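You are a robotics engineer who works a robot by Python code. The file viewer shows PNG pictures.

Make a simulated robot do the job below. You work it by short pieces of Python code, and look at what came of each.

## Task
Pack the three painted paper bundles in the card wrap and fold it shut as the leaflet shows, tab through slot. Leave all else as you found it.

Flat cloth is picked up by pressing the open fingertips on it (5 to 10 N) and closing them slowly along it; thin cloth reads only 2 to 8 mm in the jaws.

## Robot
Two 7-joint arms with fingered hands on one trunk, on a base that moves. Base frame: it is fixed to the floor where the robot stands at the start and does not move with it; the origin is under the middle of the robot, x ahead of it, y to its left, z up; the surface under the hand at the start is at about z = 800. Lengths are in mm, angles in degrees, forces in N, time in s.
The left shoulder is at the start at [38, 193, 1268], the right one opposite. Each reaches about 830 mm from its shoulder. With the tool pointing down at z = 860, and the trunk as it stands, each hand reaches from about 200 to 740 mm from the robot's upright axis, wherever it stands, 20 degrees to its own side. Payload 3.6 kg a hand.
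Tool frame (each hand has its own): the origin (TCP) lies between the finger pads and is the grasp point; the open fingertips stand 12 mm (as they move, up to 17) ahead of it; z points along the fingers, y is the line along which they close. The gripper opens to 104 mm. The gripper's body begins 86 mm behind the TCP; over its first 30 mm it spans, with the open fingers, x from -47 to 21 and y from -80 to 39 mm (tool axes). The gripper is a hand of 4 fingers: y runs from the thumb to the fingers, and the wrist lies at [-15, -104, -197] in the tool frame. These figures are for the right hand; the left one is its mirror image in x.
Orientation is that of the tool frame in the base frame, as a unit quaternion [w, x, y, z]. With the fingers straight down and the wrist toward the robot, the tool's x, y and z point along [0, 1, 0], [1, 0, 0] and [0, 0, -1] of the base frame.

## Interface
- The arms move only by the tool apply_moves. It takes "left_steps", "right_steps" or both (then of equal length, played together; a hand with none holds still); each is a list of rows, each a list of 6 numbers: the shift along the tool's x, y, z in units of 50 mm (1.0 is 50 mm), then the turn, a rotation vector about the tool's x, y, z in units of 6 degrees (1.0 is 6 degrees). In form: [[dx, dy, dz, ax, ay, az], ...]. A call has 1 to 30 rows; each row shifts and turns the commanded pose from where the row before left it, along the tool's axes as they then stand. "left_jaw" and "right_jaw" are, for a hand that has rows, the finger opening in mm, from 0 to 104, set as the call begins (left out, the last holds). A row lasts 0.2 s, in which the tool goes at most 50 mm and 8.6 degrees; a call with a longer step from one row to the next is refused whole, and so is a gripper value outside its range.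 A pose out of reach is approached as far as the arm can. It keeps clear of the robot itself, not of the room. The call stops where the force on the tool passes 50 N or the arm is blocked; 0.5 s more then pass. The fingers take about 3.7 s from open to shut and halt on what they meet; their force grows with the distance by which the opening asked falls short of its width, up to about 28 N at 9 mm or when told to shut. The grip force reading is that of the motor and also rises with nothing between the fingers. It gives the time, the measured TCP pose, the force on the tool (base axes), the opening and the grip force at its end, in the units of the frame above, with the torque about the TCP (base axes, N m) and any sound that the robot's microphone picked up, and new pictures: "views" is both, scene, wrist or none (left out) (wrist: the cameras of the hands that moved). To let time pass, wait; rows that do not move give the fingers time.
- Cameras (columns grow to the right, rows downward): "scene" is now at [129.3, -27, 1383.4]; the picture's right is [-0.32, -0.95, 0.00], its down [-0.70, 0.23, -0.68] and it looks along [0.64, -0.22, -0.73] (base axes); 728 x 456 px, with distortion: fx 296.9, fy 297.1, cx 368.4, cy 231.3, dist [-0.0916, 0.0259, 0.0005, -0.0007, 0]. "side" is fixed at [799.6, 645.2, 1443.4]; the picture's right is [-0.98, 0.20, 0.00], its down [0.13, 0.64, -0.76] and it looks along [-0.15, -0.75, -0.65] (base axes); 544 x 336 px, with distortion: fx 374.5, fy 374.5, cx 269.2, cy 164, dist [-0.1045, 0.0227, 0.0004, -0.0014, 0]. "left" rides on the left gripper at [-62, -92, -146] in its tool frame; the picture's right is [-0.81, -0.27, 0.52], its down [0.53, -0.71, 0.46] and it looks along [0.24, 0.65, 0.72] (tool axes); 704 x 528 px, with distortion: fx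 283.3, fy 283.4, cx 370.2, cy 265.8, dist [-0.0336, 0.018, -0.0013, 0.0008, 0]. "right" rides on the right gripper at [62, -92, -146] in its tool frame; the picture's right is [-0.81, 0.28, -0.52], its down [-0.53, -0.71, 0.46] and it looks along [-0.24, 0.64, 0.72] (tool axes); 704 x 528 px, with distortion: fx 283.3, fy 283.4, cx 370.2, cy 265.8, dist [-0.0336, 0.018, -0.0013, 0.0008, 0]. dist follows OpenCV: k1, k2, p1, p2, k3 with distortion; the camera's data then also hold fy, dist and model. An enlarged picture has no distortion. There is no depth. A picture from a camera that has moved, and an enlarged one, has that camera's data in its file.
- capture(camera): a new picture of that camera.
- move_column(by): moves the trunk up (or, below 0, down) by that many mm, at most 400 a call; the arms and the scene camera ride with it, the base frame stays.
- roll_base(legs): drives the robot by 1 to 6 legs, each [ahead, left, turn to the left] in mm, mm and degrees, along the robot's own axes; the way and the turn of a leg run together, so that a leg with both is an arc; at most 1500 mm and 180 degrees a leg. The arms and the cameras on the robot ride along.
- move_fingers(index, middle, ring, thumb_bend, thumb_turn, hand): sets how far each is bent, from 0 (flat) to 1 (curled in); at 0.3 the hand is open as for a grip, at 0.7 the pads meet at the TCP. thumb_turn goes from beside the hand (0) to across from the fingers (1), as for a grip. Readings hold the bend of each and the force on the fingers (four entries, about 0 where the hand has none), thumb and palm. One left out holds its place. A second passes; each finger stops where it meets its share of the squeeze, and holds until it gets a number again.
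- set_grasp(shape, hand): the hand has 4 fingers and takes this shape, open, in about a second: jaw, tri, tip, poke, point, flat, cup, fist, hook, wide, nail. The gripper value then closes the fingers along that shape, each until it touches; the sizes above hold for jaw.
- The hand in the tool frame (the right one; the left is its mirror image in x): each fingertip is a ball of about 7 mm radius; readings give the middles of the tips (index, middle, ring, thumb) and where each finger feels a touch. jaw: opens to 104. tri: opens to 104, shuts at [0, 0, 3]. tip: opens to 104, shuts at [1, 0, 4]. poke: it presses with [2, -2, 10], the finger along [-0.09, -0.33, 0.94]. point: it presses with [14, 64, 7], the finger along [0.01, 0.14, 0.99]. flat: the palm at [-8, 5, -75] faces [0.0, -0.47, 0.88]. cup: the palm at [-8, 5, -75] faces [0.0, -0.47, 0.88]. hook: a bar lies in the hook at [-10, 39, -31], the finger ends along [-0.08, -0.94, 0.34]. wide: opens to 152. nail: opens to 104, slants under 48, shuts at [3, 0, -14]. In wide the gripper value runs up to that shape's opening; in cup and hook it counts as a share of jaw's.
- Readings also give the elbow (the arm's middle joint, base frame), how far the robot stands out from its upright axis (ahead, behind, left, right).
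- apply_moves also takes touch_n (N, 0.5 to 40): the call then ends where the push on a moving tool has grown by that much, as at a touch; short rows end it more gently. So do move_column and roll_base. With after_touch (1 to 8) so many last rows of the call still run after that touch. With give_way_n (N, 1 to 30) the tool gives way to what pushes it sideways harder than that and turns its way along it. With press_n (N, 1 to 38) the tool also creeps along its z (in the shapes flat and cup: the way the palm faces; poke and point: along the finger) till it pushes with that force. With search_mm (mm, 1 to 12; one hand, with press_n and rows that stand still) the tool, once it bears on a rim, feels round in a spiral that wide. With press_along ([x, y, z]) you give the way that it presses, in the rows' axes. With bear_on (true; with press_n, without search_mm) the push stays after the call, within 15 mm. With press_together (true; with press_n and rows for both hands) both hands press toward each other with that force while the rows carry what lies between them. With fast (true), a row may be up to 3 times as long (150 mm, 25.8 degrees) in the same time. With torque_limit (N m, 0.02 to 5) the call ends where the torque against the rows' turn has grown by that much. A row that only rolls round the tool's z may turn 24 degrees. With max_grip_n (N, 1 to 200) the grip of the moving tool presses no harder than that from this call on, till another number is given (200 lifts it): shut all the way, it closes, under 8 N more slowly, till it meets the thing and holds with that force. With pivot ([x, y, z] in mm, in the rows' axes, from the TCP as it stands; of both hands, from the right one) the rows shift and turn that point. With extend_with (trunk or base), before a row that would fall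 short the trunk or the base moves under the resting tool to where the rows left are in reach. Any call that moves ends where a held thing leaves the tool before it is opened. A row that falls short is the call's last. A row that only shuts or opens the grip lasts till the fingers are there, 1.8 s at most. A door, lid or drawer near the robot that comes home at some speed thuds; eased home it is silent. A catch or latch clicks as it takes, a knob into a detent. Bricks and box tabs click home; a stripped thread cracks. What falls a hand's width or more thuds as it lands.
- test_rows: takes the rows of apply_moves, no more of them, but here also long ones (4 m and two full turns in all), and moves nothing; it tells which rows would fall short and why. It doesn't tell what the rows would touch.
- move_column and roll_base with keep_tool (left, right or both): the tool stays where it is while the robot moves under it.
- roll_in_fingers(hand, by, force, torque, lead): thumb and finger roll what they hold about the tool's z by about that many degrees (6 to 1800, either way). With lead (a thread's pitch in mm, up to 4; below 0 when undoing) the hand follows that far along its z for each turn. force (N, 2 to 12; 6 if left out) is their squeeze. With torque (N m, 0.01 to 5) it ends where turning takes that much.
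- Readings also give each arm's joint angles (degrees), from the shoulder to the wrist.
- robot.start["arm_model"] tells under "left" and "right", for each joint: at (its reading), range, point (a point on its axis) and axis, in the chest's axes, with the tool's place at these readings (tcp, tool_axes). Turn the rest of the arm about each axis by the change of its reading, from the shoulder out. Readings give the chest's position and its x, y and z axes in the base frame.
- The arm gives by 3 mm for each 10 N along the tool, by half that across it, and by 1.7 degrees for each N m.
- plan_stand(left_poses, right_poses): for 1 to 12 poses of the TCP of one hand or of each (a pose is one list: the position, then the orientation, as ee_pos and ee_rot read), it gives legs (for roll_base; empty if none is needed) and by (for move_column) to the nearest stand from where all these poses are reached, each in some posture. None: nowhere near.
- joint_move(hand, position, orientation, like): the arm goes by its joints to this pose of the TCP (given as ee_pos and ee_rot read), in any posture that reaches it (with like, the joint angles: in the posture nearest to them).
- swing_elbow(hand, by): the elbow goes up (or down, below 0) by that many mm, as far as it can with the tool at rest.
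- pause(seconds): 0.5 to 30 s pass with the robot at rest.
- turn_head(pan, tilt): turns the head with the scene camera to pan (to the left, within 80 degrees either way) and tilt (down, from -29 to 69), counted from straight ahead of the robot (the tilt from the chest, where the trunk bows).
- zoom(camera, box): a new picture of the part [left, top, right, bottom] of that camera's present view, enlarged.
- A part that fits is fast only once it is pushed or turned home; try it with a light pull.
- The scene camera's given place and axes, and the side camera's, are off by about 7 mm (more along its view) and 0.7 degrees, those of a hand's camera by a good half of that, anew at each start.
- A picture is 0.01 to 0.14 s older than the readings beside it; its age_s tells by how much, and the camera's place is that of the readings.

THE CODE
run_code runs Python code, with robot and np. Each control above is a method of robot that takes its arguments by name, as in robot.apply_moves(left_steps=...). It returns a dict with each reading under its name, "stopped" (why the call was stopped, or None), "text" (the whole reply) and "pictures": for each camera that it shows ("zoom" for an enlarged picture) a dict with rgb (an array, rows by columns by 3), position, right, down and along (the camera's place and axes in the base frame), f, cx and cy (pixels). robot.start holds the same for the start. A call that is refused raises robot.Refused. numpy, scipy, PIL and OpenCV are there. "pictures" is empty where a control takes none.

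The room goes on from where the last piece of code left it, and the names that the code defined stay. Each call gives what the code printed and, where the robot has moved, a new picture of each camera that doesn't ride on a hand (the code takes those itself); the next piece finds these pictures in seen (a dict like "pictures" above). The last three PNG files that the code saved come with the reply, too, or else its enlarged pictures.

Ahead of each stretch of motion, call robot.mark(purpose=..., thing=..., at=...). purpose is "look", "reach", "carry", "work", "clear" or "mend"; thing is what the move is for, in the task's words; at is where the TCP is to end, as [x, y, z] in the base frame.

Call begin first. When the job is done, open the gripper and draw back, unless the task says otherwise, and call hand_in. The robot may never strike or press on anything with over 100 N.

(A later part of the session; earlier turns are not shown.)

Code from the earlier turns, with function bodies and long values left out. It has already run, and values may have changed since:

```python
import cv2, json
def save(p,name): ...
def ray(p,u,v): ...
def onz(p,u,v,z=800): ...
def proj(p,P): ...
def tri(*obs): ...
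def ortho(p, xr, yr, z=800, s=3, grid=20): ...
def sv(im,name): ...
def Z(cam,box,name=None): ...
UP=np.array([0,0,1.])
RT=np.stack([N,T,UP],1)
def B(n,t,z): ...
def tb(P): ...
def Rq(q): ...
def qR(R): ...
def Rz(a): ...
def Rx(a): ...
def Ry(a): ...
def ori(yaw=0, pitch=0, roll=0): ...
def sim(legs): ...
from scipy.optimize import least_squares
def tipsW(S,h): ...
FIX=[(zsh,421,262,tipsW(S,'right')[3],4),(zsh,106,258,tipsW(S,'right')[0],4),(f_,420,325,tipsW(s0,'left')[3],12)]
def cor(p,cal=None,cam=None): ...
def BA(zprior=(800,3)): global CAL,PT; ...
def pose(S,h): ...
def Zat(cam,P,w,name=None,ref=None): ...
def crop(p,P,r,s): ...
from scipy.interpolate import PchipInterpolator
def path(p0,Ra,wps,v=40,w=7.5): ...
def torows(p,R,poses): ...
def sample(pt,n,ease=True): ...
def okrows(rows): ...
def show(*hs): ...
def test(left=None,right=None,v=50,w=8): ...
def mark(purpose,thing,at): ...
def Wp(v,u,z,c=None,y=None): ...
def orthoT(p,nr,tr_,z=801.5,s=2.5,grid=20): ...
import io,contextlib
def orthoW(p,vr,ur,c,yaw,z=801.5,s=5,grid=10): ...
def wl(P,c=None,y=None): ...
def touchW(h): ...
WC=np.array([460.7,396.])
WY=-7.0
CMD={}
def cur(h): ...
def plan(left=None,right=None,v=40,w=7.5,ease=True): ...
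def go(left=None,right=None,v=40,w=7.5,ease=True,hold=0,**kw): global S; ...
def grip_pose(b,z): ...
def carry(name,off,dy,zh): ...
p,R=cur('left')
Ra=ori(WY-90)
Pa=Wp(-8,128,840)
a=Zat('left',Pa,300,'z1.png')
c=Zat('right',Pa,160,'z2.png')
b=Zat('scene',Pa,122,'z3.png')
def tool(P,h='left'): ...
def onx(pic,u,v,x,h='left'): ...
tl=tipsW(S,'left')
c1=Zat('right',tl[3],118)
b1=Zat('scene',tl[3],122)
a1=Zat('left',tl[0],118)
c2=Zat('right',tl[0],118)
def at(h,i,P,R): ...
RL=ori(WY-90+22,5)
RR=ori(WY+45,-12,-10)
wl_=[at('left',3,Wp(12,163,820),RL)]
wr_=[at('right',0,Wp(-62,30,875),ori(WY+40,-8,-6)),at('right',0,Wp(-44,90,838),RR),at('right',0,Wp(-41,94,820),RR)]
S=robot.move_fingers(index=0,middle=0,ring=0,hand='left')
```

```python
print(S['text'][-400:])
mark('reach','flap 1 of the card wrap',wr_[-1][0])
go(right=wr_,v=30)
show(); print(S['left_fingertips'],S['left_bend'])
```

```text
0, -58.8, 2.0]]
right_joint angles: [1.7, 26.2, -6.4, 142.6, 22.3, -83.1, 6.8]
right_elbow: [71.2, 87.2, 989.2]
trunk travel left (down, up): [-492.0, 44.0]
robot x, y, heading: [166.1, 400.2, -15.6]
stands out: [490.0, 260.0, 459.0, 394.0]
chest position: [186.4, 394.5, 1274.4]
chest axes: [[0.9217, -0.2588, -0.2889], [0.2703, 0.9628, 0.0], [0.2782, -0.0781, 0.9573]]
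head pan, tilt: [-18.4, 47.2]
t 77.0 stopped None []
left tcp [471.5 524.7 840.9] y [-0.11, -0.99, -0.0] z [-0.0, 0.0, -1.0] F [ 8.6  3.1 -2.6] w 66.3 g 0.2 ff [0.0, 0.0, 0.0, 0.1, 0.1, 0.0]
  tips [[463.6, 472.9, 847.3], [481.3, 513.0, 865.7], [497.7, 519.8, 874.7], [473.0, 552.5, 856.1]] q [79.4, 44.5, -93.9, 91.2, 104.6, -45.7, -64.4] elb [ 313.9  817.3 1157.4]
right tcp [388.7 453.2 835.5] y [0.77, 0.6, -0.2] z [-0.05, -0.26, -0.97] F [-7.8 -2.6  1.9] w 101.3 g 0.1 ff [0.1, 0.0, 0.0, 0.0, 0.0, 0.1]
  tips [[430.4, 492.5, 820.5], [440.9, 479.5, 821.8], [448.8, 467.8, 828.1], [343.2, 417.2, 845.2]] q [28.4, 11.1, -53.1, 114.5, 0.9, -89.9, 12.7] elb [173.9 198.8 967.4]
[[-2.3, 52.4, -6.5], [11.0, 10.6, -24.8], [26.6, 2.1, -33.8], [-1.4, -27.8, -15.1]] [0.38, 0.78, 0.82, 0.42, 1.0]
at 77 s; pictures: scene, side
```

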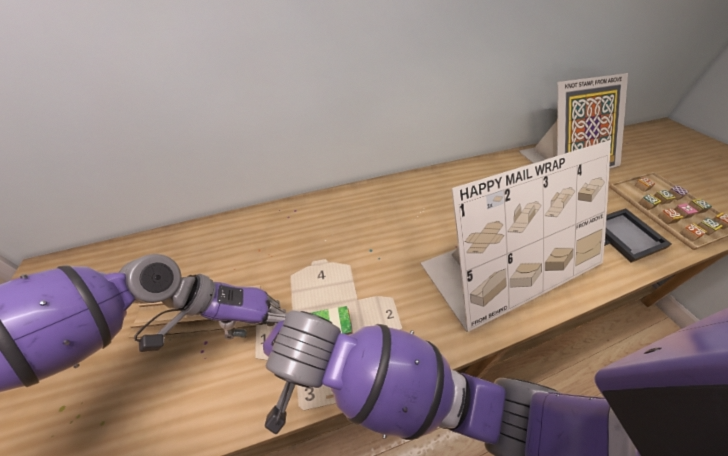

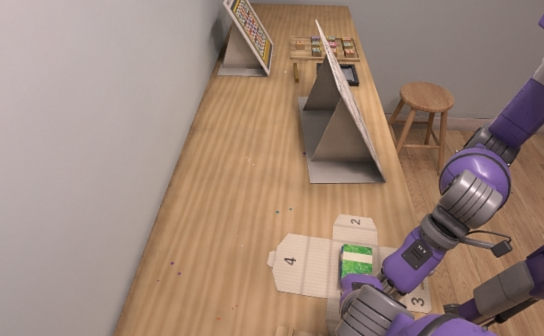

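```python
w_=[at('left',3,Wp(14,163,856),RL)]
mark('mend','flap 1 of the card wrap',w_[-1][0])
p,R=cur('left')
go(left=[(p+B(14,0,2),R)]+w_,v=14,max_grip_n=20)
show(); print(S['left_fingertips'],S['left_bend'])
def both(name='z1.png'):
    global PL,PR
    PL=robot.capture(camera='left')['pictures']['left']; PR=robot.capture(camera='right')['pictures']['right']
    PL['cam']='left';PR['cam']='right';PL=cor(PL);PR=cor(PR)
    sv(np.hstack([PL['rgb'],PR['rgb']]).astype(np.uint8),name)
both()
```

```text
t 78.7 stopped None []
left tcp [503.1 528.4 843.8] y [0.25, -0.96, 0.09] z [0.03, -0.09, -1.0] F [ 0.2  0.4 -0.3] w 102.0 g 0.1 ff [0.0, 0.0, 0.1, 0.1, 0.1, 0.0]
  tips [[513.5, 442.4, 869.9], [526.9, 478.5, 858.1], [541.4, 496.2, 860.7], [494.4, 556.2, 856.3]] q [78.0, 47.9, -94.2, 92.4, 101.7, -31.0, -48.6] elb [ 301.4  832.3 1159.6]
right tcp [389.5 454.2 834.9] y [0.77, 0.6, -0.21] z [-0.06, -0.26, -0.96] F [ 0.2 -0.1  0. ] w 96.6 g 0.1 ff [0.0, 0.1, 0.0, 0.1, 0.0, 0.1]
  tips [[431.1, 493.3, 819.3], [441.6, 480.3, 820.5], [453.1, 469.5, 827.5], [344.1, 418.2, 845.3]] q [28.6, 10.8, -52.6, 113.9, 1.5, -90.0, 12.4] elb [173.3 201.5 965.4]
[[-11.6, 87.9, -18.1], [10.4, 55.4, -9.2], [28.9, 42.2, -13.0], [-1.4, -27.8, -15.1]] [0.09, 0.36, 0.47, 0.43, 1.0]
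at 79 s; pictures: scene, side, z1.png
```

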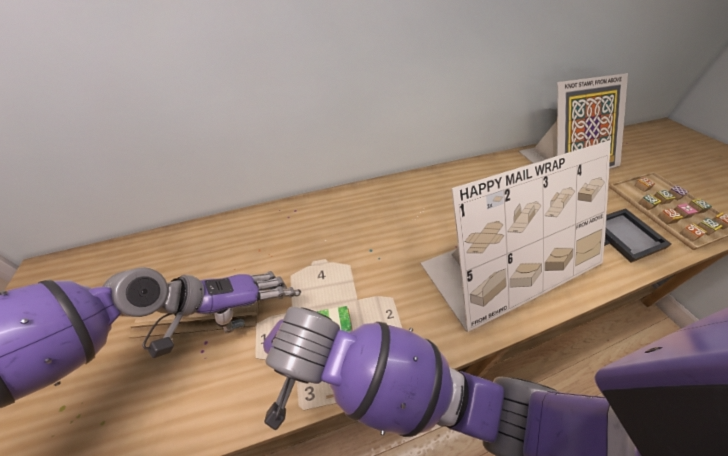

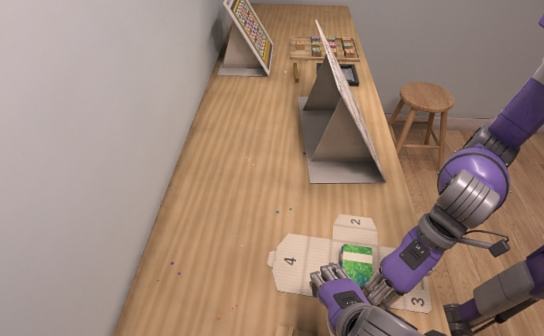

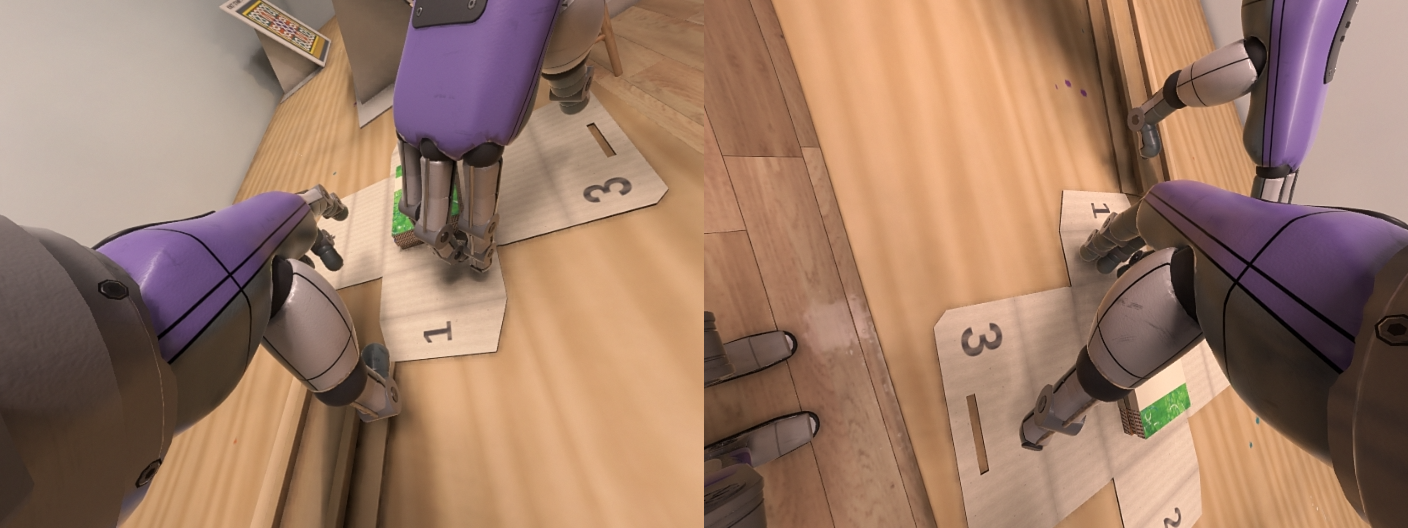

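```python
w_=[at('right',0,Wp(-41,94,811.5),RR)]
mark('work','card wrap',w_[-1][0])
go(right=w_,v=6)
def bear(h,f):
    global S
    R=pose(S,h)[1]
    S=robot.apply_moves(**{h+'_steps':[[0]*6]*3},press_n=f,press_along=[float(x) for x in R.T@(-UP)],bear_on=True); CMD.pop(h,None)
bear('right',6)
show(); print(touchW('right'),S['left_fingertips'],S['left_bend'])
```

```text
t 81.3 stopped None []
left tcp [503.  528.4 843.8] y [0.25, -0.96, 0.09] z [0.02, -0.09, -1.0] F [ 0.7  0.1 -0.2] w 110.5 g 0.2 ff [0.0, 0.0, 0.0, 0.1, 0.0, 0.1]
  tips [[514.9, 435.1, 877.1], [537.1, 443.0, 861.9], [552.5, 457.9, 865.5], [494.3, 556.1, 856.3]] q [78.0, 47.9, -94.1, 92.3, 101.8, -31.1, -48.6] elb [ 301.4  832.3 1159.6]
right tcp [390.1 454.5 824.3] y [0.77, 0.61, -0.19] z [-0.05, -0.25, -0.97] F [-0.1  0.2  5. ] w 96.2 g 0.1 ff [0.0, 5.3, 0.0, 0.1, 0.1, 0.0]
  tips [[431.8, 493.9, 809.6], [442.3, 480.9, 810.8], [453.7, 470.0, 817.9], [344.6, 418.4, 833.8]] q [27.8, 11.2, -52.9, 112.3, 0.8, -87.0, 12.7] elb [170.1 199.2 969.1]
[None, [-30.6, 84.9, 803.2], None, None] [[-12.1, 95.9, -24.8], [11.4, 92.5, -9.8], [30.1, 82.3, -14.3], [-1.4, -27.8, -15.1]] [0.0, 0.1, 0.14, 0.4, 1.0]
at 81 s; pictures: scene, side
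```

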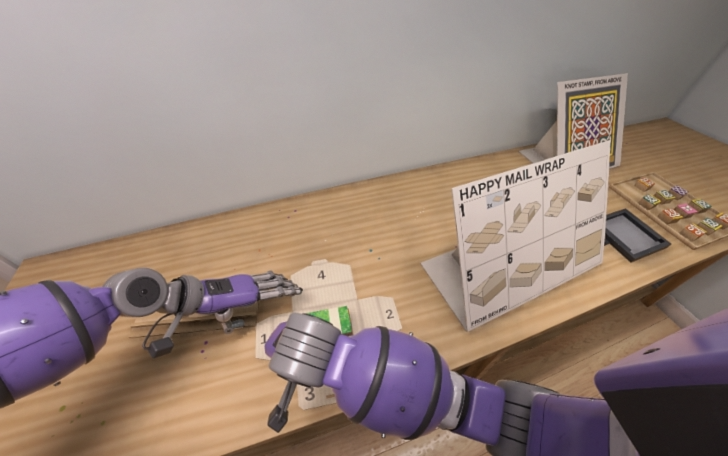

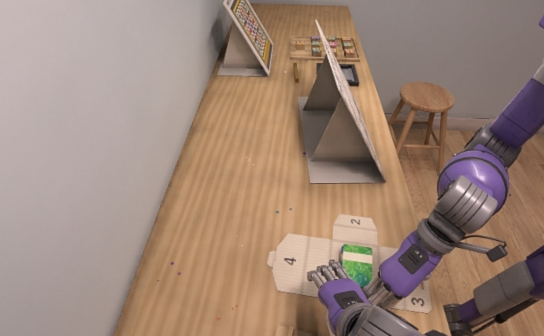

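```python
RL=ori(WY-90+20,2)
mark('reach','flap 1 of the card wrap',at('left',3,Wp(12,162,808),RL)[0])
go(left=[at('left',3,Wp(12,162,816),RL)],v=14)
go(left=[at('left',3,Wp(12,162,803),RL)],v=2,touch_n=2,ease=False)
show(); print(touchW('left'),S['left_fingertips'],S.get('left_touch'))
tl=tipsW(S,'left'); Zat('right',tl[3],140,'z1.png'); Zat('left',tl[3],200,'z2.png');
```

```text
t 84.5 stopped stopped in row 6 (left hand): the force on the tool changed by as much as was asked; the commanded pose now lies on the row's line, as far along as the tool got []
left tcp [499.9 527.7 793.8] y [0.22, -0.97, 0.03] z [0.01, -0.03, -1.0] F [0.4 1.1 0.5] w 110.5 g 0.0 ff [0.1, 0.1, 0.1, 0.0, 0.0, 0.1]
  tips [[508.9, 432.4, 821.8], [533.9, 427.5, 817.1], [553.5, 440.6, 821.2], [492.3, 555.0, 807.9]] q [73.8, 42.8, -94.1, 84.5, 100.9, -31.5, -53.1] elb [ 307.7  811.5 1133.4]
right tcp [389.9 454.3 824.2] y [0.77, 0.6, -0.19] z [-0.05, -0.25, -0.97] F [-1.1 -2.1  5.8] w 100.7 g 0.0 ff [0.0, 6.0, 0.0, 0.0, 0.0, 0.0]
  tips [[431.7, 493.5, 809.5], [442.2, 480.5, 810.7], [453.6, 469.6, 817.8], [342.9, 417.3, 833.6]] q [27.8, 11.2, -52.9, 112.3, 0.6, -87.0, 12.7] elb [171.6 198.8 967.5]
[] [[-12.1, 95.9, -24.8], [11.2, 106.0, -19.7], [33.2, 97.7, -24.1], [-1.4, -27.8, -15.1]] None
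at 84 s; pictures: scene, side, z1.png, z2.png
```

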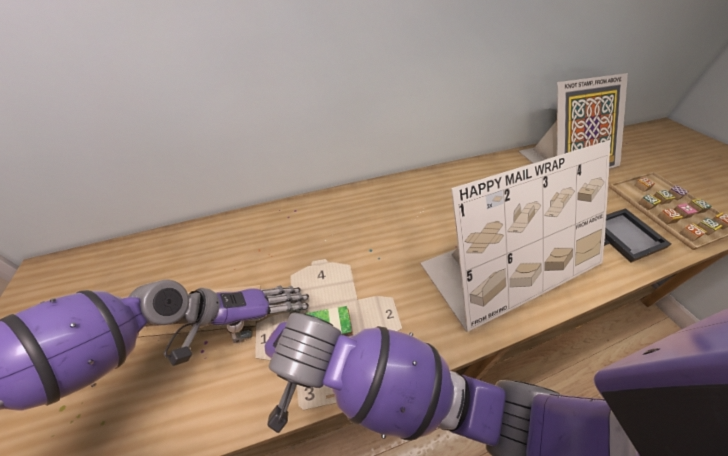

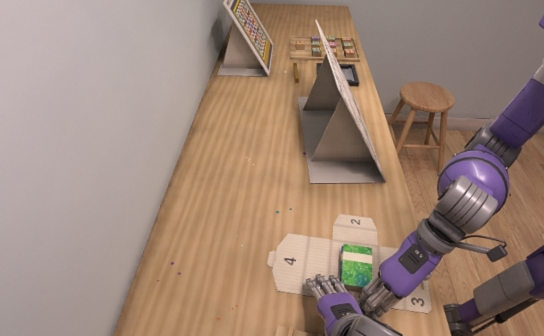

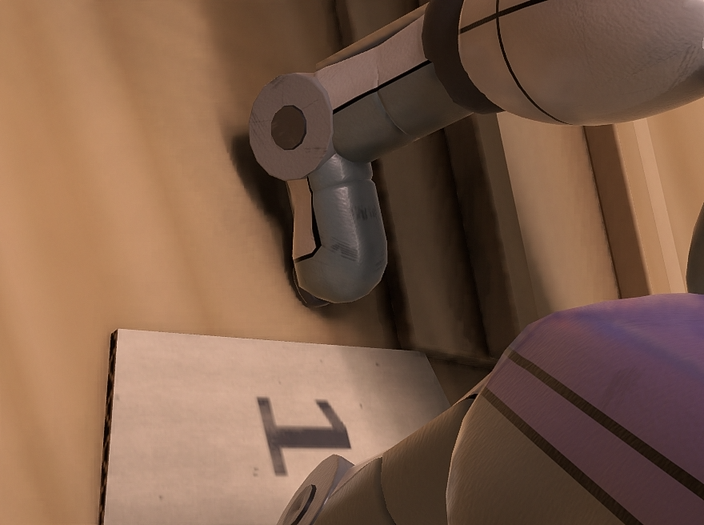

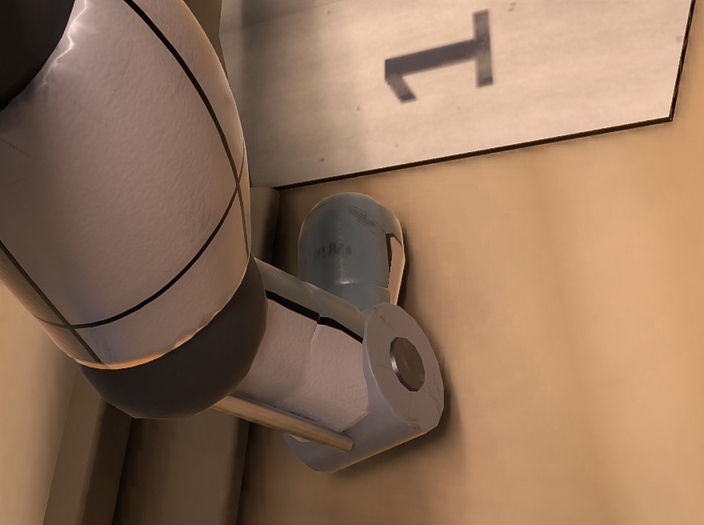

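```python
p,R=pose(S,'left'); U=RT@Rz(WY)@np.array([0,1.,0]); V=RT@Rz(WY)@np.array([1.,0,0])
mark('work','flap 1 of the card wrap',p-U*14)
go(left=[(p-U*14,R)],v=2,press_n=3,press_along=[float(x) for x in R.T@(-UP)])
show(); print(touchW('left'),S['left_fingertips'],S.get('left_touch'), wl(tipsW(S,'left')[3]))
tl=tipsW(S,'left'); Zat('right',tl[3],140,'z1.png'); Zat('left',tl[3],200,'z2.png');
```

```text
t 86.6 stopped None []
left tcp [498.6 517.  794.9] y [0.22, -0.98, 0.03] z [0.01, -0.03, -1.0] F [-0.2  3.9  2.9] w 113.5 g 3.6 ff [0.0, 0.1, 0.1, 0.0, 6.9, 0.1]
  tips [[507.6, 421.6, 822.7], [532.6, 416.8, 818.0], [552.2, 429.8, 822.2], [490.7, 547.7, 808.8]] q [74.3, 41.6, -94.9, 84.9, 98.6, -31.0, -49.9] elb [ 312.4  807.3 1131.5]
right tcp [390.  454.5 824.7] y [0.77, 0.6, -0.19] z [-0.05, -0.25, -0.97] F [-1.9 -2.   8.1] w 101.2 g 0.1 ff [0.1, 7.2, 0.0, 0.1, 0.0, 0.0]
  tips [[431.8, 493.7, 810.0], [442.3, 480.6, 811.2], [453.6, 469.7, 818.3], [342.9, 417.6, 834.1]] q [27.8, 11.2, -52.9, 112.4, 0.5, -87.1, 12.8] elb [172.1 198.9 968.7]
[None, None, None, [13.6, 149.2, 801.3]] [[-12.1, 95.9, -24.8], [11.2, 106.0, -19.7], [33.2, 97.7, -24.1], [-1.0, -31.2, -14.9]] [None, None, None, [-0.5, -25.9, -7.2]] [ 11.2 154.2 808.8]
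at 87 s; pictures: scene, side, z1.png, z2.png
```

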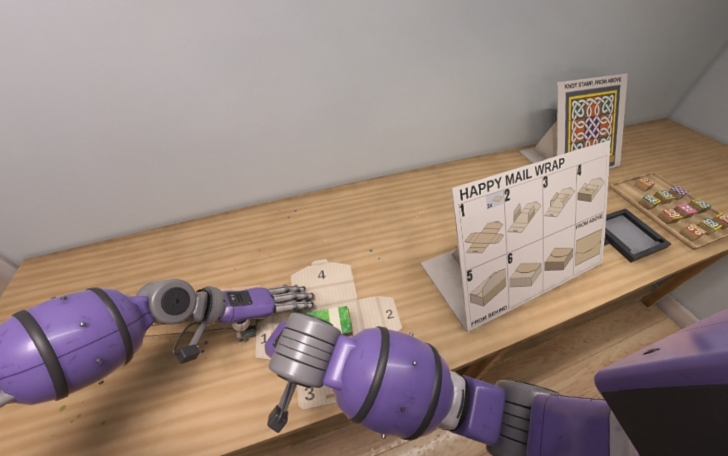

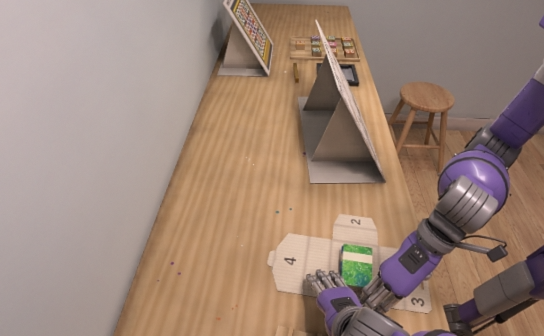

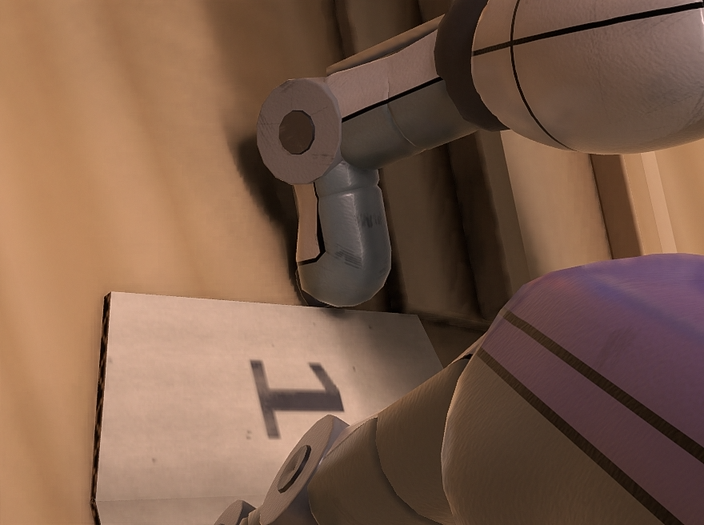

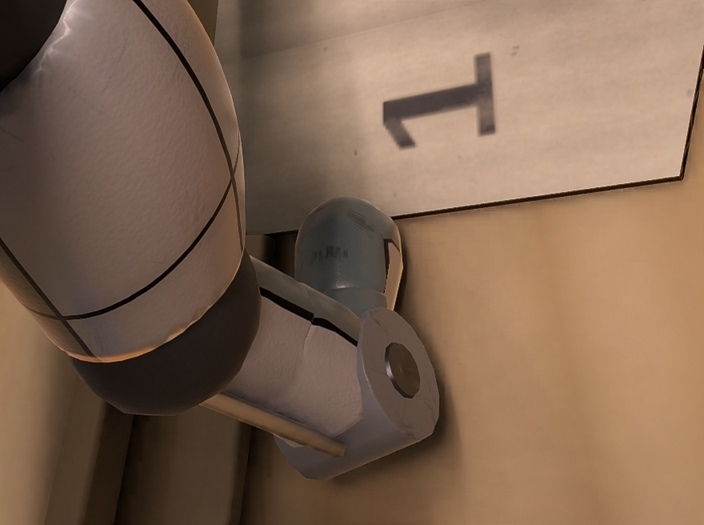

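```python
def rel_(h,ds,**kw):
    # ds: list of world steps (mm), applied to the commanded pose
    global S
    R=pose(S,h)[1]
    S=robot.apply_moves(**{h+'_steps':[[float(x) for x in R.T@np.asarray(d)/50]+[0,0,0] for d in ds]},**kw)
    if h in CMD and not S['stopped'] and 'press_n' not in kw: CMD[h]=(CMD[h][0]+np.sum(ds,0),CMD[h][1])
    else: CMD.pop(h,None)
mark('work','flap 1 of the card wrap',pose(S,'left')[0]+UP*7)
rel_('left',[UP*1.5-U*0.1]*5)
show(); print(touchW('left'),S['left_fingertips'],S.get('left_touch'), wl(tipsW(S,'left')[3]))
tl=tipsW(S,'left'); Zat('right',tl[3]-U*20,180,'z1.png'); Zat('left',tl[3]-U*20,260,'z2.png');
```

```text
t 88.1 stopped None []
left tcp [498.8 515.3 801.4] y [0.22, -0.98, 0.03] z [0.01, -0.03, -1.0] F [ 1.   2.9 -0.9] w 113.5 g 1.3 ff [0.0, 0.0, 0.0, 0.1, 2.9, 0.0]
  tips [[507.4, 419.9, 829.4], [532.4, 414.9, 824.7], [552.0, 427.9, 828.9], [492.0, 545.7, 814.1]] q [74.8, 42.0, -94.8, 86.0, 98.2, -31.2, -49.1] elb [ 311.7  809.9 1133.2]
right tcp [390.  454.3 824.6] y [0.78, 0.6, -0.19] z [-0.05, -0.25, -0.97] F [-1.4 -1.8  6.3] w 101.2 g 0.1 ff [0.0, 6.0, 0.0, 0.0, 0.0, 0.0]
  tips [[432.0, 493.4, 809.9], [442.6, 480.9, 810.6], [453.7, 469.3, 818.2], [342.9, 417.5, 834.0]] q [27.8, 11.1, -52.9, 112.4, 0.6, -87.2, 12.8] elb [172.1 198.9 968.7]
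[None, None, None, [8.4, 146.6, 808.3]] [[-12.1, 95.9, -24.8], [11.2, 106.0, -19.7], [33.2, 97.7, -24.1], [0.0, -30.7, -13.7]] [None, None, None, [-6.1, -26.9, -7.8]] [ 12.8 152.4 814.1]
at 88 s; pictures: scene, side, z1.png, z2.png
```

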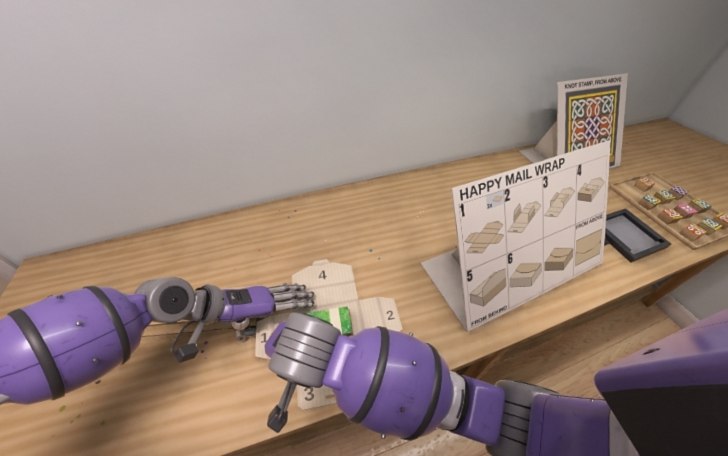

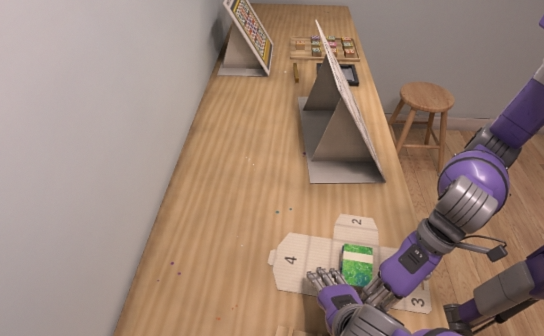

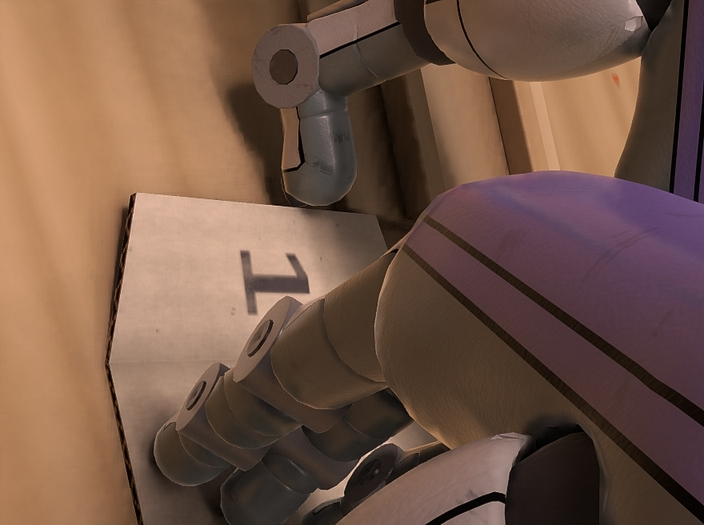

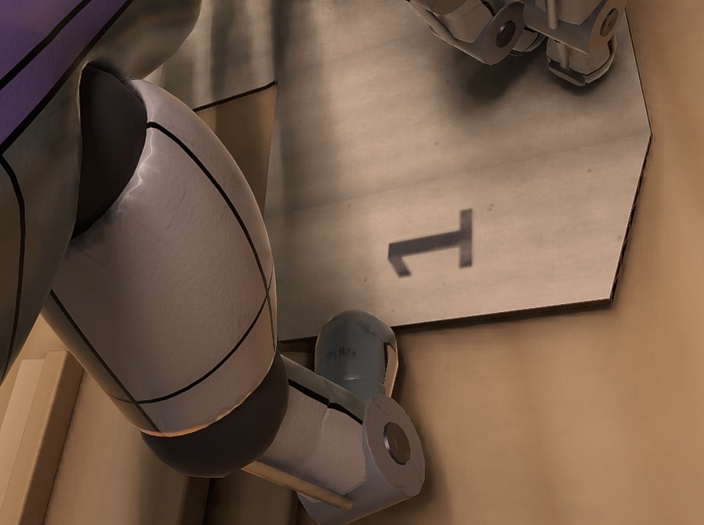

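```python
TH=np.array([-1.4,-27.8,-15.1])
def arc(h,pts,start,step=3,**kw):
    P=np.array([start]+list(pts),float); c=np.r_[0,np.cumsum(np.linalg.norm(np.diff(P,axis=0),axis=1))]
    n=min(30,int(np.ceil(c[-1]/step))); Q=PchipInterpolator(c,P)(np.linspace(0,c[-1],n+1))
    M=RT@Rz(WY); rel_(h,[M@d for d in np.diff(Q,axis=0)],**kw)
mark('work','flap 1 of the card wrap',Wp(12,112,831)-RL@TH)
arc('left',[(12,145.5,822.3),(12,141,829),(12,134.8,834.3)],(12,148,815.5))
show(); print(touchW('left'),S['left_fingertips'],S.get('left_touch'), wl(tipsW(S,'left')[3]))
Zat('right',Wp(0,120,815),200,'z1.png'); Zat('left',Wp(0,120,815),300,'z2.png');
```

```text
t 90.2 stopped None []
left tcp [496.1 500.7 820.3] y [0.22, -0.98, 0.03] z [0.01, -0.03, -1.0] F [0.6 0.1 0.2] w 110.9 g 0.0 ff [0.0, 0.1, 0.1, 0.0, 0.1, 0.0]
  tips [[504.9, 405.3, 848.3], [529.9, 400.4, 843.6], [549.5, 413.4, 847.8], [488.9, 529.5, 834.5]] q [77.4, 42.1, -95.8, 89.9, 93.9, -31.7, -41.8] elb [ 316.9  806.7 1143.8]
right tcp [390.2 454.3 824.3] y [0.77, 0.6, -0.19] z [-0.04, -0.25, -0.97] F [-0.7 -1.3  5.6] w 101.1 g 0.0 ff [0.1, 5.2, 0.0, 0.0, 0.0, 0.0]
  tips [[432.0, 493.6, 809.5], [443.6, 481.5, 811.9], [453.9, 469.7, 817.9], [343.2, 417.4, 833.7]] q [27.8, 11.1, -53.0, 112.3, 0.5, -87.1, 12.8] elb [166.9 198.3 968.9]
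[] [[-12.1, 95.9, -24.8], [11.2, 106.0, -19.7], [33.2, 97.7, -24.1], [-0.7, -29.2, -15.2]] None [ 11.7 136.  834.5]
at 90 s; pictures: scene, side, z1.png, z2.png
```

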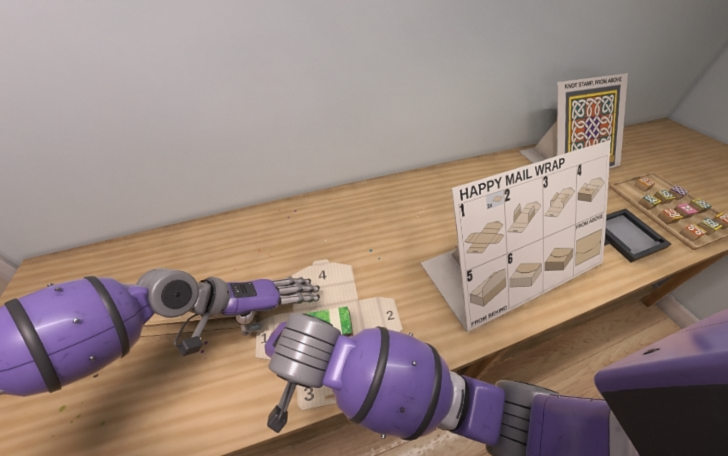

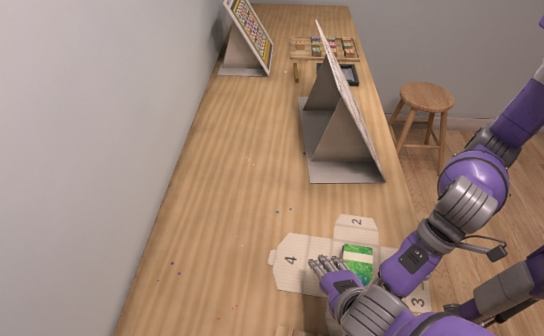

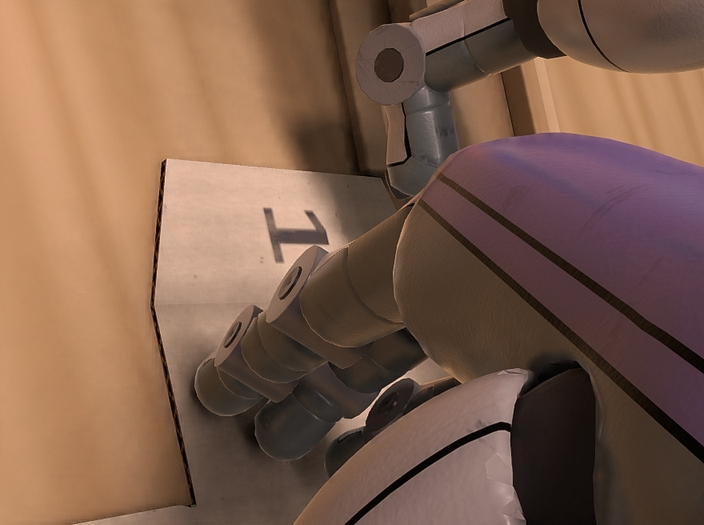

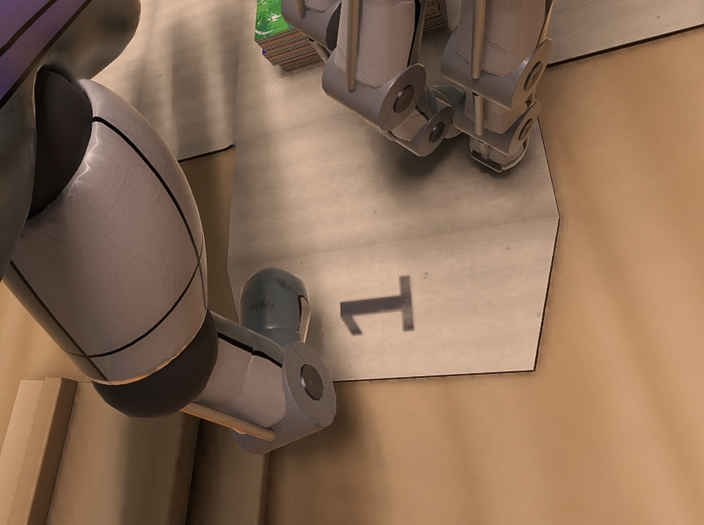

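```python
ANG=dict(r1=0,t1=0,r2=0,t2=0,r3=0,t3=0,r4=0,t4=0,tab=0)
FL={'1':(np.array([0,1.,0]),np.array([1.,0,0]),70.5,[43.5,34.5]),'2':(np.array([0,-1.,0]),np.array([1.,0,0]),70.5,[43.5,34.5]),
    '3':(np.array([-1.,0,0]),np.array([0,1.,0]),49.7,[46.6,50.7]),'4':(np.array([1.,0,0]),np.array([0,1.,0]),49.7,[49.3,63.5,13])}
def fp(f,s,w,o=0,A=None):
    # point of flap f at distance s from the root, w along the crease, o toward the inner face from mid-plane; wrap coords
    A=A or ANG; d,e,r,L=FL[f]; an=[A['r'+f],A['t'+f]]+([A['tab']] if f=='4' else [])
    P=d*r+UP*800.75; a=0
    for i,l in enumerate(L):
        a+=np.radians(an[i]); dd=d*np.cos(a)+UP*np.sin(a); nn=-d*np.sin(a)+UP*np.cos(a)
        if s<=l+1e-6 or i==len(L)-1: return P+dd*s+e*w+nn*o
        P=P+dd*l; s-=l
OUT={'1':[[(0,-48.7),(43.5,-48.7),(43.5,48.7),(0,48.7)],[(43.5,-48.7),(78,-36.5),(78,36.5),(43.5,48.7)]],
     '3':[[(0,-71),(46.6,-71),(46.6,71),(0,71)],[(46.6,-71),(89,-71),(97.3,-62.5),(97.3,62.5),(89,71),(46.6,71)],[(81.5,-21.5),(86.5,-21.5),(86.5,21.5),(81.5,21.5)]],
     '4':[[(0,-71),(49.3,-71),(49.3,71),(0,71)],[(49.3,-71),(94.7,-71),(112.8,-30),(112.8,30),(94.7,71),(49.3,71)],[(112.8,-20),(118.8,-20),(125.8,-15),(125.8,15),(118.8,20),(112.8,20)]]}
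OUT['2']=OUT['1']
def overlay(p,fl='1234',A=None,c=None,y=None):
    im=np.asarray(p['rgb']).astype(np.uint8).copy()
    for f in fl:
        for poly in OUT[f]:
            uv=proj(p,np.array([Wp(*fp(f,s,w,0,A),c,y) for s,w in poly]))
            if np.all(np.abs(uv)<1e4): cv2.polylines(im,[np.round(uv*8).astype(np.int32)],True,{'1':(0,255,0),'2':(0,255,255),'3':(0,0,255),'4':(255,0,0)}[f],1,cv2.LINE_AA,3)
    return im
def fit(obs,free,apply=True):
    # obs: (pic,u,v,flap,s,w[,o]); free: angle names and/or 'pose'
    global WC,WY
    names=[k for k in free if k!='pose']
    def un(x):
        A=dict(ANG); A.update(zip(names,x))
        return (A,x[-3:-1],x[-1]) if 'pose' in free else (A,WC,WY)
    def res(x):
        A,c,y=un(x); r=[]
        for o in obs:
            P=Wp(*fp(o[3],o[4],o[5],o[6] if len(o)>6 else 0,A),c,y)
            r+=list((proj(o[0],P)-o[1:3])*np.dot(P-o[0]['position'],o[0]['along'])/o[0]['f'])
        return np.array(r)
    o=least_squares(res,[ANG[k] for k in names]+([*WC,WY] if 'pose' in free else []))
    A,c,y=un(o.x); print({k:round(float(A[k]),1) for k in names},c,round(y,2),'res mm',np.linalg.norm(o.fun.reshape(-1,2),axis=1))
    if apply: ANG.update(A); WC=np.array(c); WY=float(y)
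c=Zat('right',Wp(0,120,815),200); a=Zat('left',Wp(0,120,815),300)
fit([(c,166,159,'1',78,-36.5,.75),(a,534,370,'1',78,-36.5,.75),(c,156,305,'1',43.5,-48.7,.75),(a,558,216,'1',43.5,-48.7,.75),(c,195,504,'1',0,-48.7,.75),(a,233,145,'1',0,48.7,.75),(c,385,178,'1',78,36.5,.75)],['r1','t1','pose'])
sv(np.hstack([overlay(c),overlay(a)]),'z1.png')
```

```text
{'r1': 3.4, 't1': -4.5} [457.8 396. ] -7.92 res mm [1.2 1.8 1.3 0.9 1.6 1.9 0.4]
at 90 s; pictures: z1.png
```

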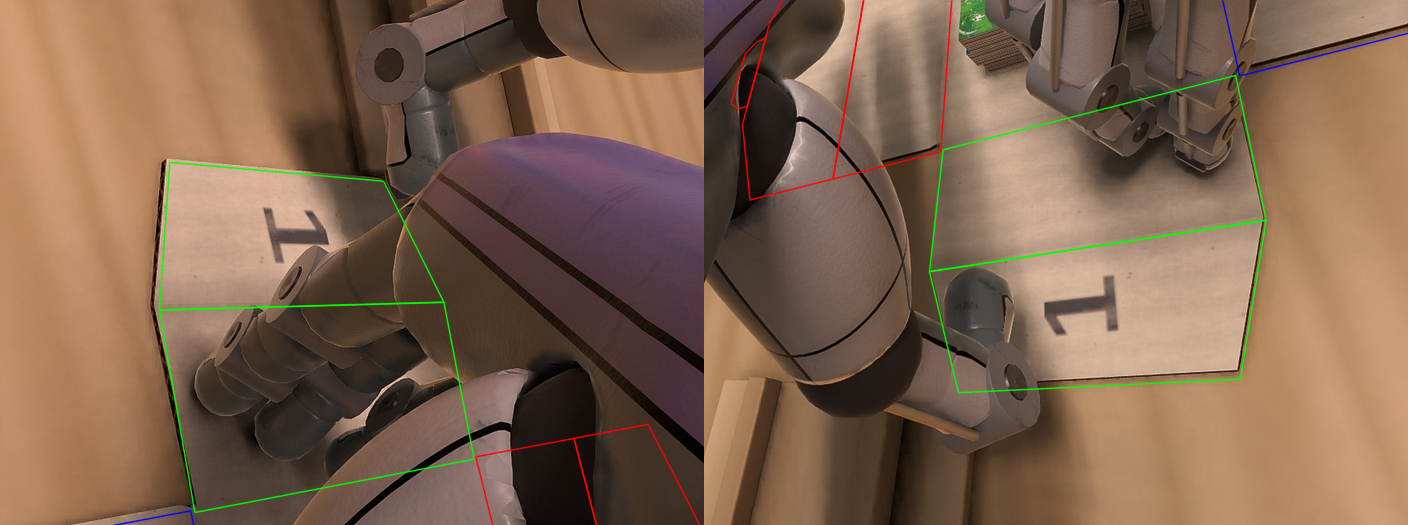

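```python
WC=np.array([460.7,396.]); WY=-7.0; ANG.update(r1=0,t1=0)
def oo(p,vr,ur,s,fl='1234',z=801.5):
    q=dict(p); q['rgb']=p['rgb']; im=orthoW(q,vr,ur,WC,WY,z,s,20)
    for f in fl:
        for poly in OUT[f]:
            P=np.array([fp(f,s_,w) for s_,w in poly]); uv=np.stack([(ur[1]-P[:,1])*s,(vr[1]-P[:,0])*s],1)
            cv2.polylines(im,[np.round(uv*8).astype(np.int32)],True,(0,255,0),1,cv2.LINE_AA,3)
    return im
a=Z('left',[330,80,690,380]);a['cam']='left';a=cor(a); c=Z('right',[210,170,600,528]);c['cam']='right';c=cor(c)
b=Zat('side',Wp(0,0,801),190); d=Zat('scene',Wp(0,0,801),250)
sv(np.hstack([oo(x,(-160,185),(-160,160),2.2) for x in (b,d)]),'z1.png')
save(a,'z2.png'); save(c,'z3.png')
```

```text
at 90 s; pictures: z1.png, z2.png, z3.png
```

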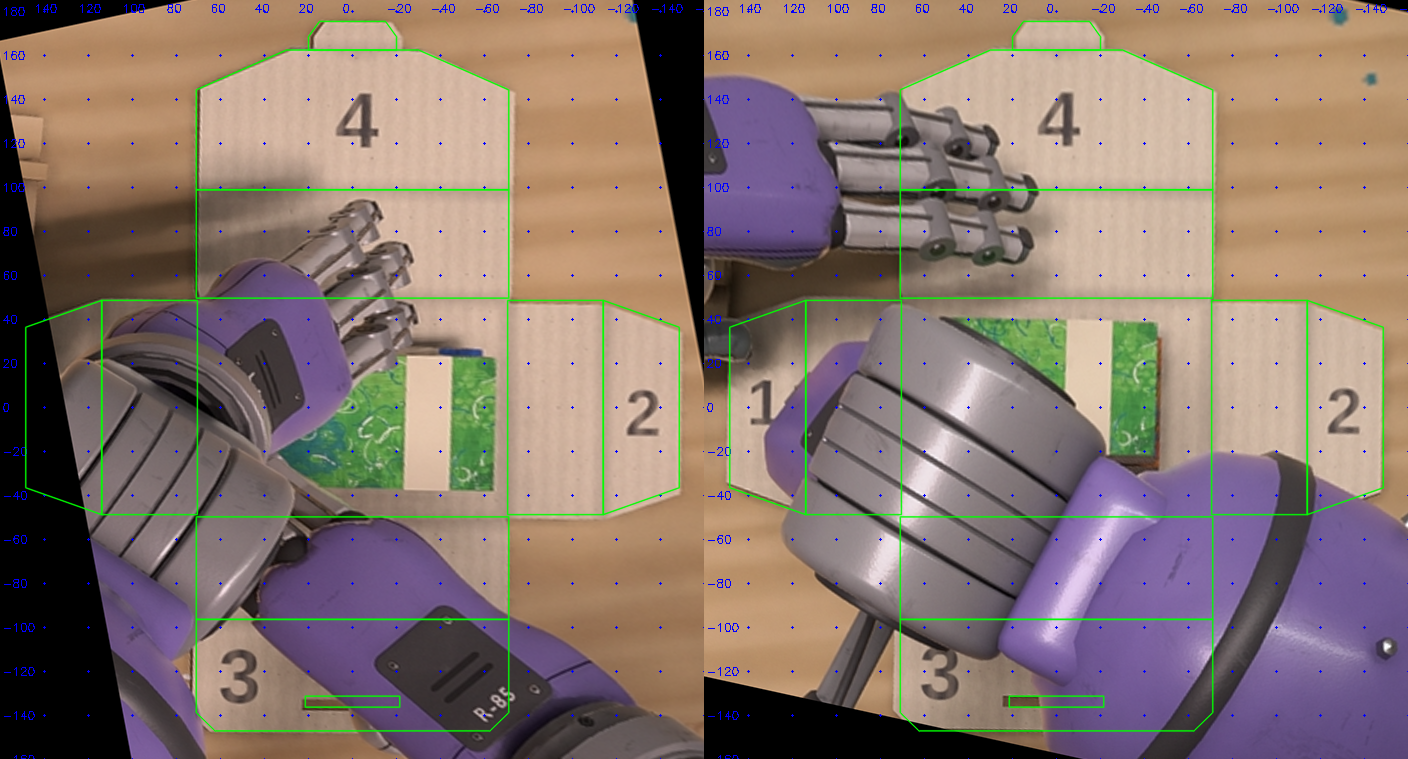

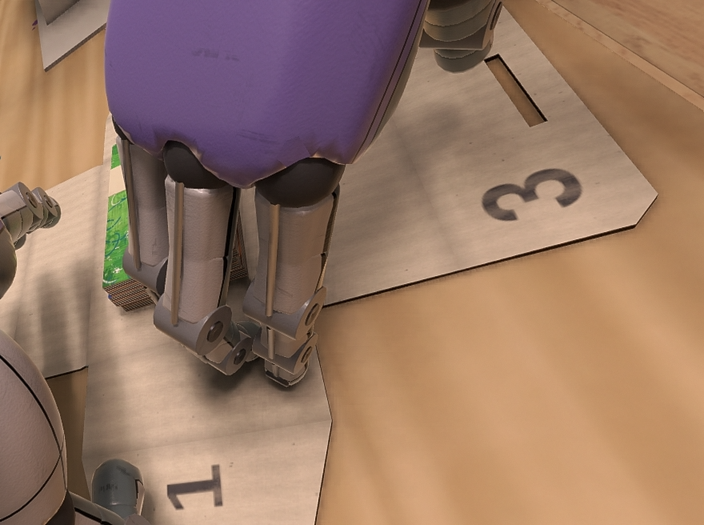

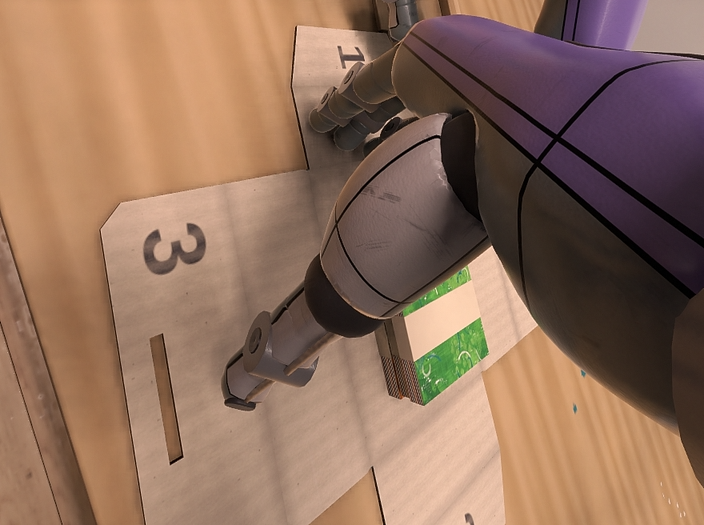

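```python
WC=np.array([460.0,396.4]); WY=-7.45
def fx(p,u,v,vv,uu,s=2): 
    P=Wp(vv,uu,801.5); print(wl(onz(p,u,v,801.5))[:2]-[vv,uu],end=' '); FIX.append((p['raw'],u,v,P,s))
for u,v,vv,uu in [(657,195,-147,62.5),(634,225,-138.7,71),(531,126,-131.2,21.5),(547,121,-136.2,21.5),(498,54,-136.2,-21.5),(86,368,49,70.5)]: fx(a,u,v,vv,uu)
print()
for u,v,vv,uu in [(101,231,-147,62.5),(121,202,-138.7,71),(163,333,-131.2,21.5),(149,338,-136.2,21.5),(171,464,-136.2,-21.5),(184,458,-131.2,-21.5),(310,170,-49,70.5),(372,467,-49,-70.5)]: fx(c,u,v,vv,uu)
with contextlib.redirect_stdout(io.StringIO()) as o: BA((800,0.2))
print('\n'.join(o.getvalue().split('\n')[:12]))
for p,u,v,P,s in FIX[3:]: print(p['cam'],(onz(cor(p),u,v,801.5)-P)[:2],end=' ')
c=Zat('right',Wp(0,120,815),200); a=Zat('left',Wp(0,120,815),300);d=Zat('scene',Wp(0,120,815),122)
sv(np.hstack([overlay(c),overlay(a)]),'z1.png'); sv(overlay(d),'z2.png')
```

```text
[-0.7 -1.1] [-0.8 -1.7] [-2.4 -2.7] [-1.7 -2.4] [-2.  -2.4] [ 0.2 -2.1] 
[-0.9  1.9] [-1.1  2.1] [-1.9  1.7] [-1.9  1.8] [-1.8  1.8] [-2.2  1.3] [-0.8  0.7] [-2.8  1. ] rms 0.5210850763397847 table 799.9349937916015
scene [-1.46, 1.51, -1.94, -0.61, 0.0, 0.32]
side [-3.07, -3.26, -3.05, -0.16, 0.14, -0.15]
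left [-3.13, -1.62, 2.95, 0.39, 0.24, -0.16]
right [1.31, 1.26, 11.02, 0.37, -0.26, -0.37]
cFL [692.2 376.  801.1] [0.6 0.9 1.2 0.3 0.2 0.6]
cFR [661.6 238.1 801.6] [0.5 0.9 0.8 0.5]
cBL [789.9 354.8 800.6] [1.3 0.6 1.3 1.5 1.2 0.9]
cBR [758.1 217.2 801.6] [0.7 0.7 0.4 0.3]
f1a [721.5 449.3 801.1] [1.8 0.6 1.2 0.9 1.6 1.3]
f1b [792.7 433.9 801.3] [0.4 0.8 0.6 1.3 0.8 0.2]
f2a [658.1 159.3 800.8] [1.2 0.4 0. ]
left [0.7 0.1] left [ 0.3 -0.4] left [-1.5 -0.4] left [-0.7 -0.4] left [-1.  -0.2] left [-0.4 -0.3] right [0.5 0.3] right [0.5 0.7] right [-0.3  0.3] right [-0.3  0.5] right [-0.1  0.2] right [-0.6 -0.1] right [ 0.5 -0.5] right [-0.9  0.2]
at 90 s; pictures: z1.png, z2.png
```

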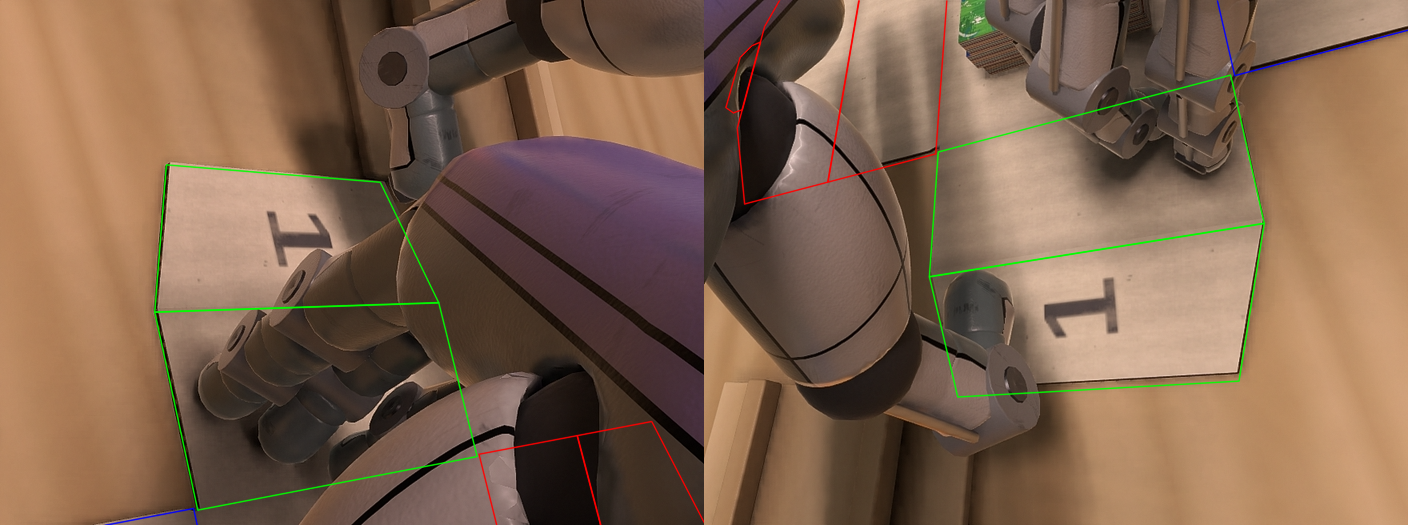

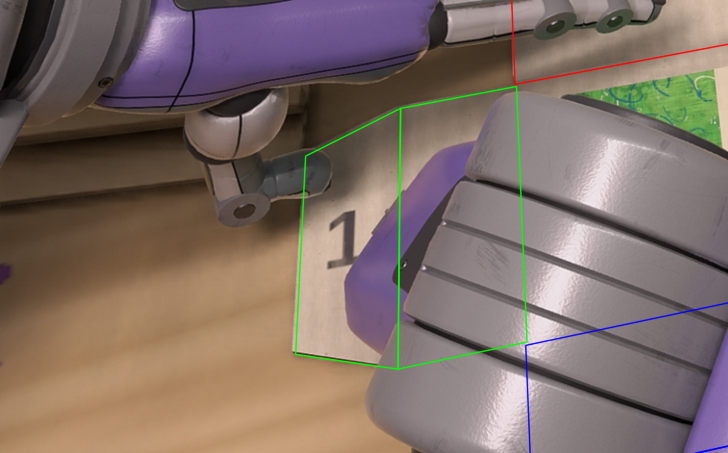

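```python
TH=np.array(S['left_fingertips'][3])
mark('mend','flap 1 of the card wrap',at('left',3,Wp(12,157,808),RL)[0])
go(left=[at('left',3,Wp(12,152,824),RL),at('left',3,Wp(12,157.5,811),RL)],v=10)
bear('right',10)
go(left=[at('left',3,Wp(12,157.5,804),RL)],v=2,touch_n=2,ease=False)
def st(h='left',i=3):
    t=touchW(h); print('ball',wl(tipsW(S,h)[i]),'f',S[h+'_finger forces'],'F',Rz(-WY)@tb(S[h+'_contact_force']),'touch',[x for x in t if x],'tip',S[h+'_fingertips'][i],S['stopped'] or '')
st()
p,R=pose(S,'left')
go(left=[(p-U*12,R)],v=2,press_n=2.5,press_along=[float(x) for x in R.T@(-UP)])
st(); st('right',1)
```

```text
ball [ 14.3 157.6 808.3] f [0.0, 0.1, 0.0, 0.0, 0.0, 0.1] F [ 0.2 -0.5  0.6] touch [] tip [-0.5, -28.5, -14.3] stopped in row 4 (left hand): the force on the tool changed by as much as was asked; the commanded pose now lies on the row's line, as far along as the tool got
ball [ 13.5 152.3 807.2] f [0.0, 0.0, 0.1, 0.1, 8.4, 0.1] F [0.1 6.9 3.5] touch [[12.9, 145.9, 799.9]] tip [0.1, -32.2, -13.8] 
ball [-26.7  81.  811.2] f [0.1, 10.6, 0.0, 0.1, 0.0, 0.0] F [-0.9 -3.5 10.3] touch [[-28.7, 83.5, 803.1]] tip [-11.5, 58.4, 3.9]
at 95 s; pictures: scene, side
```

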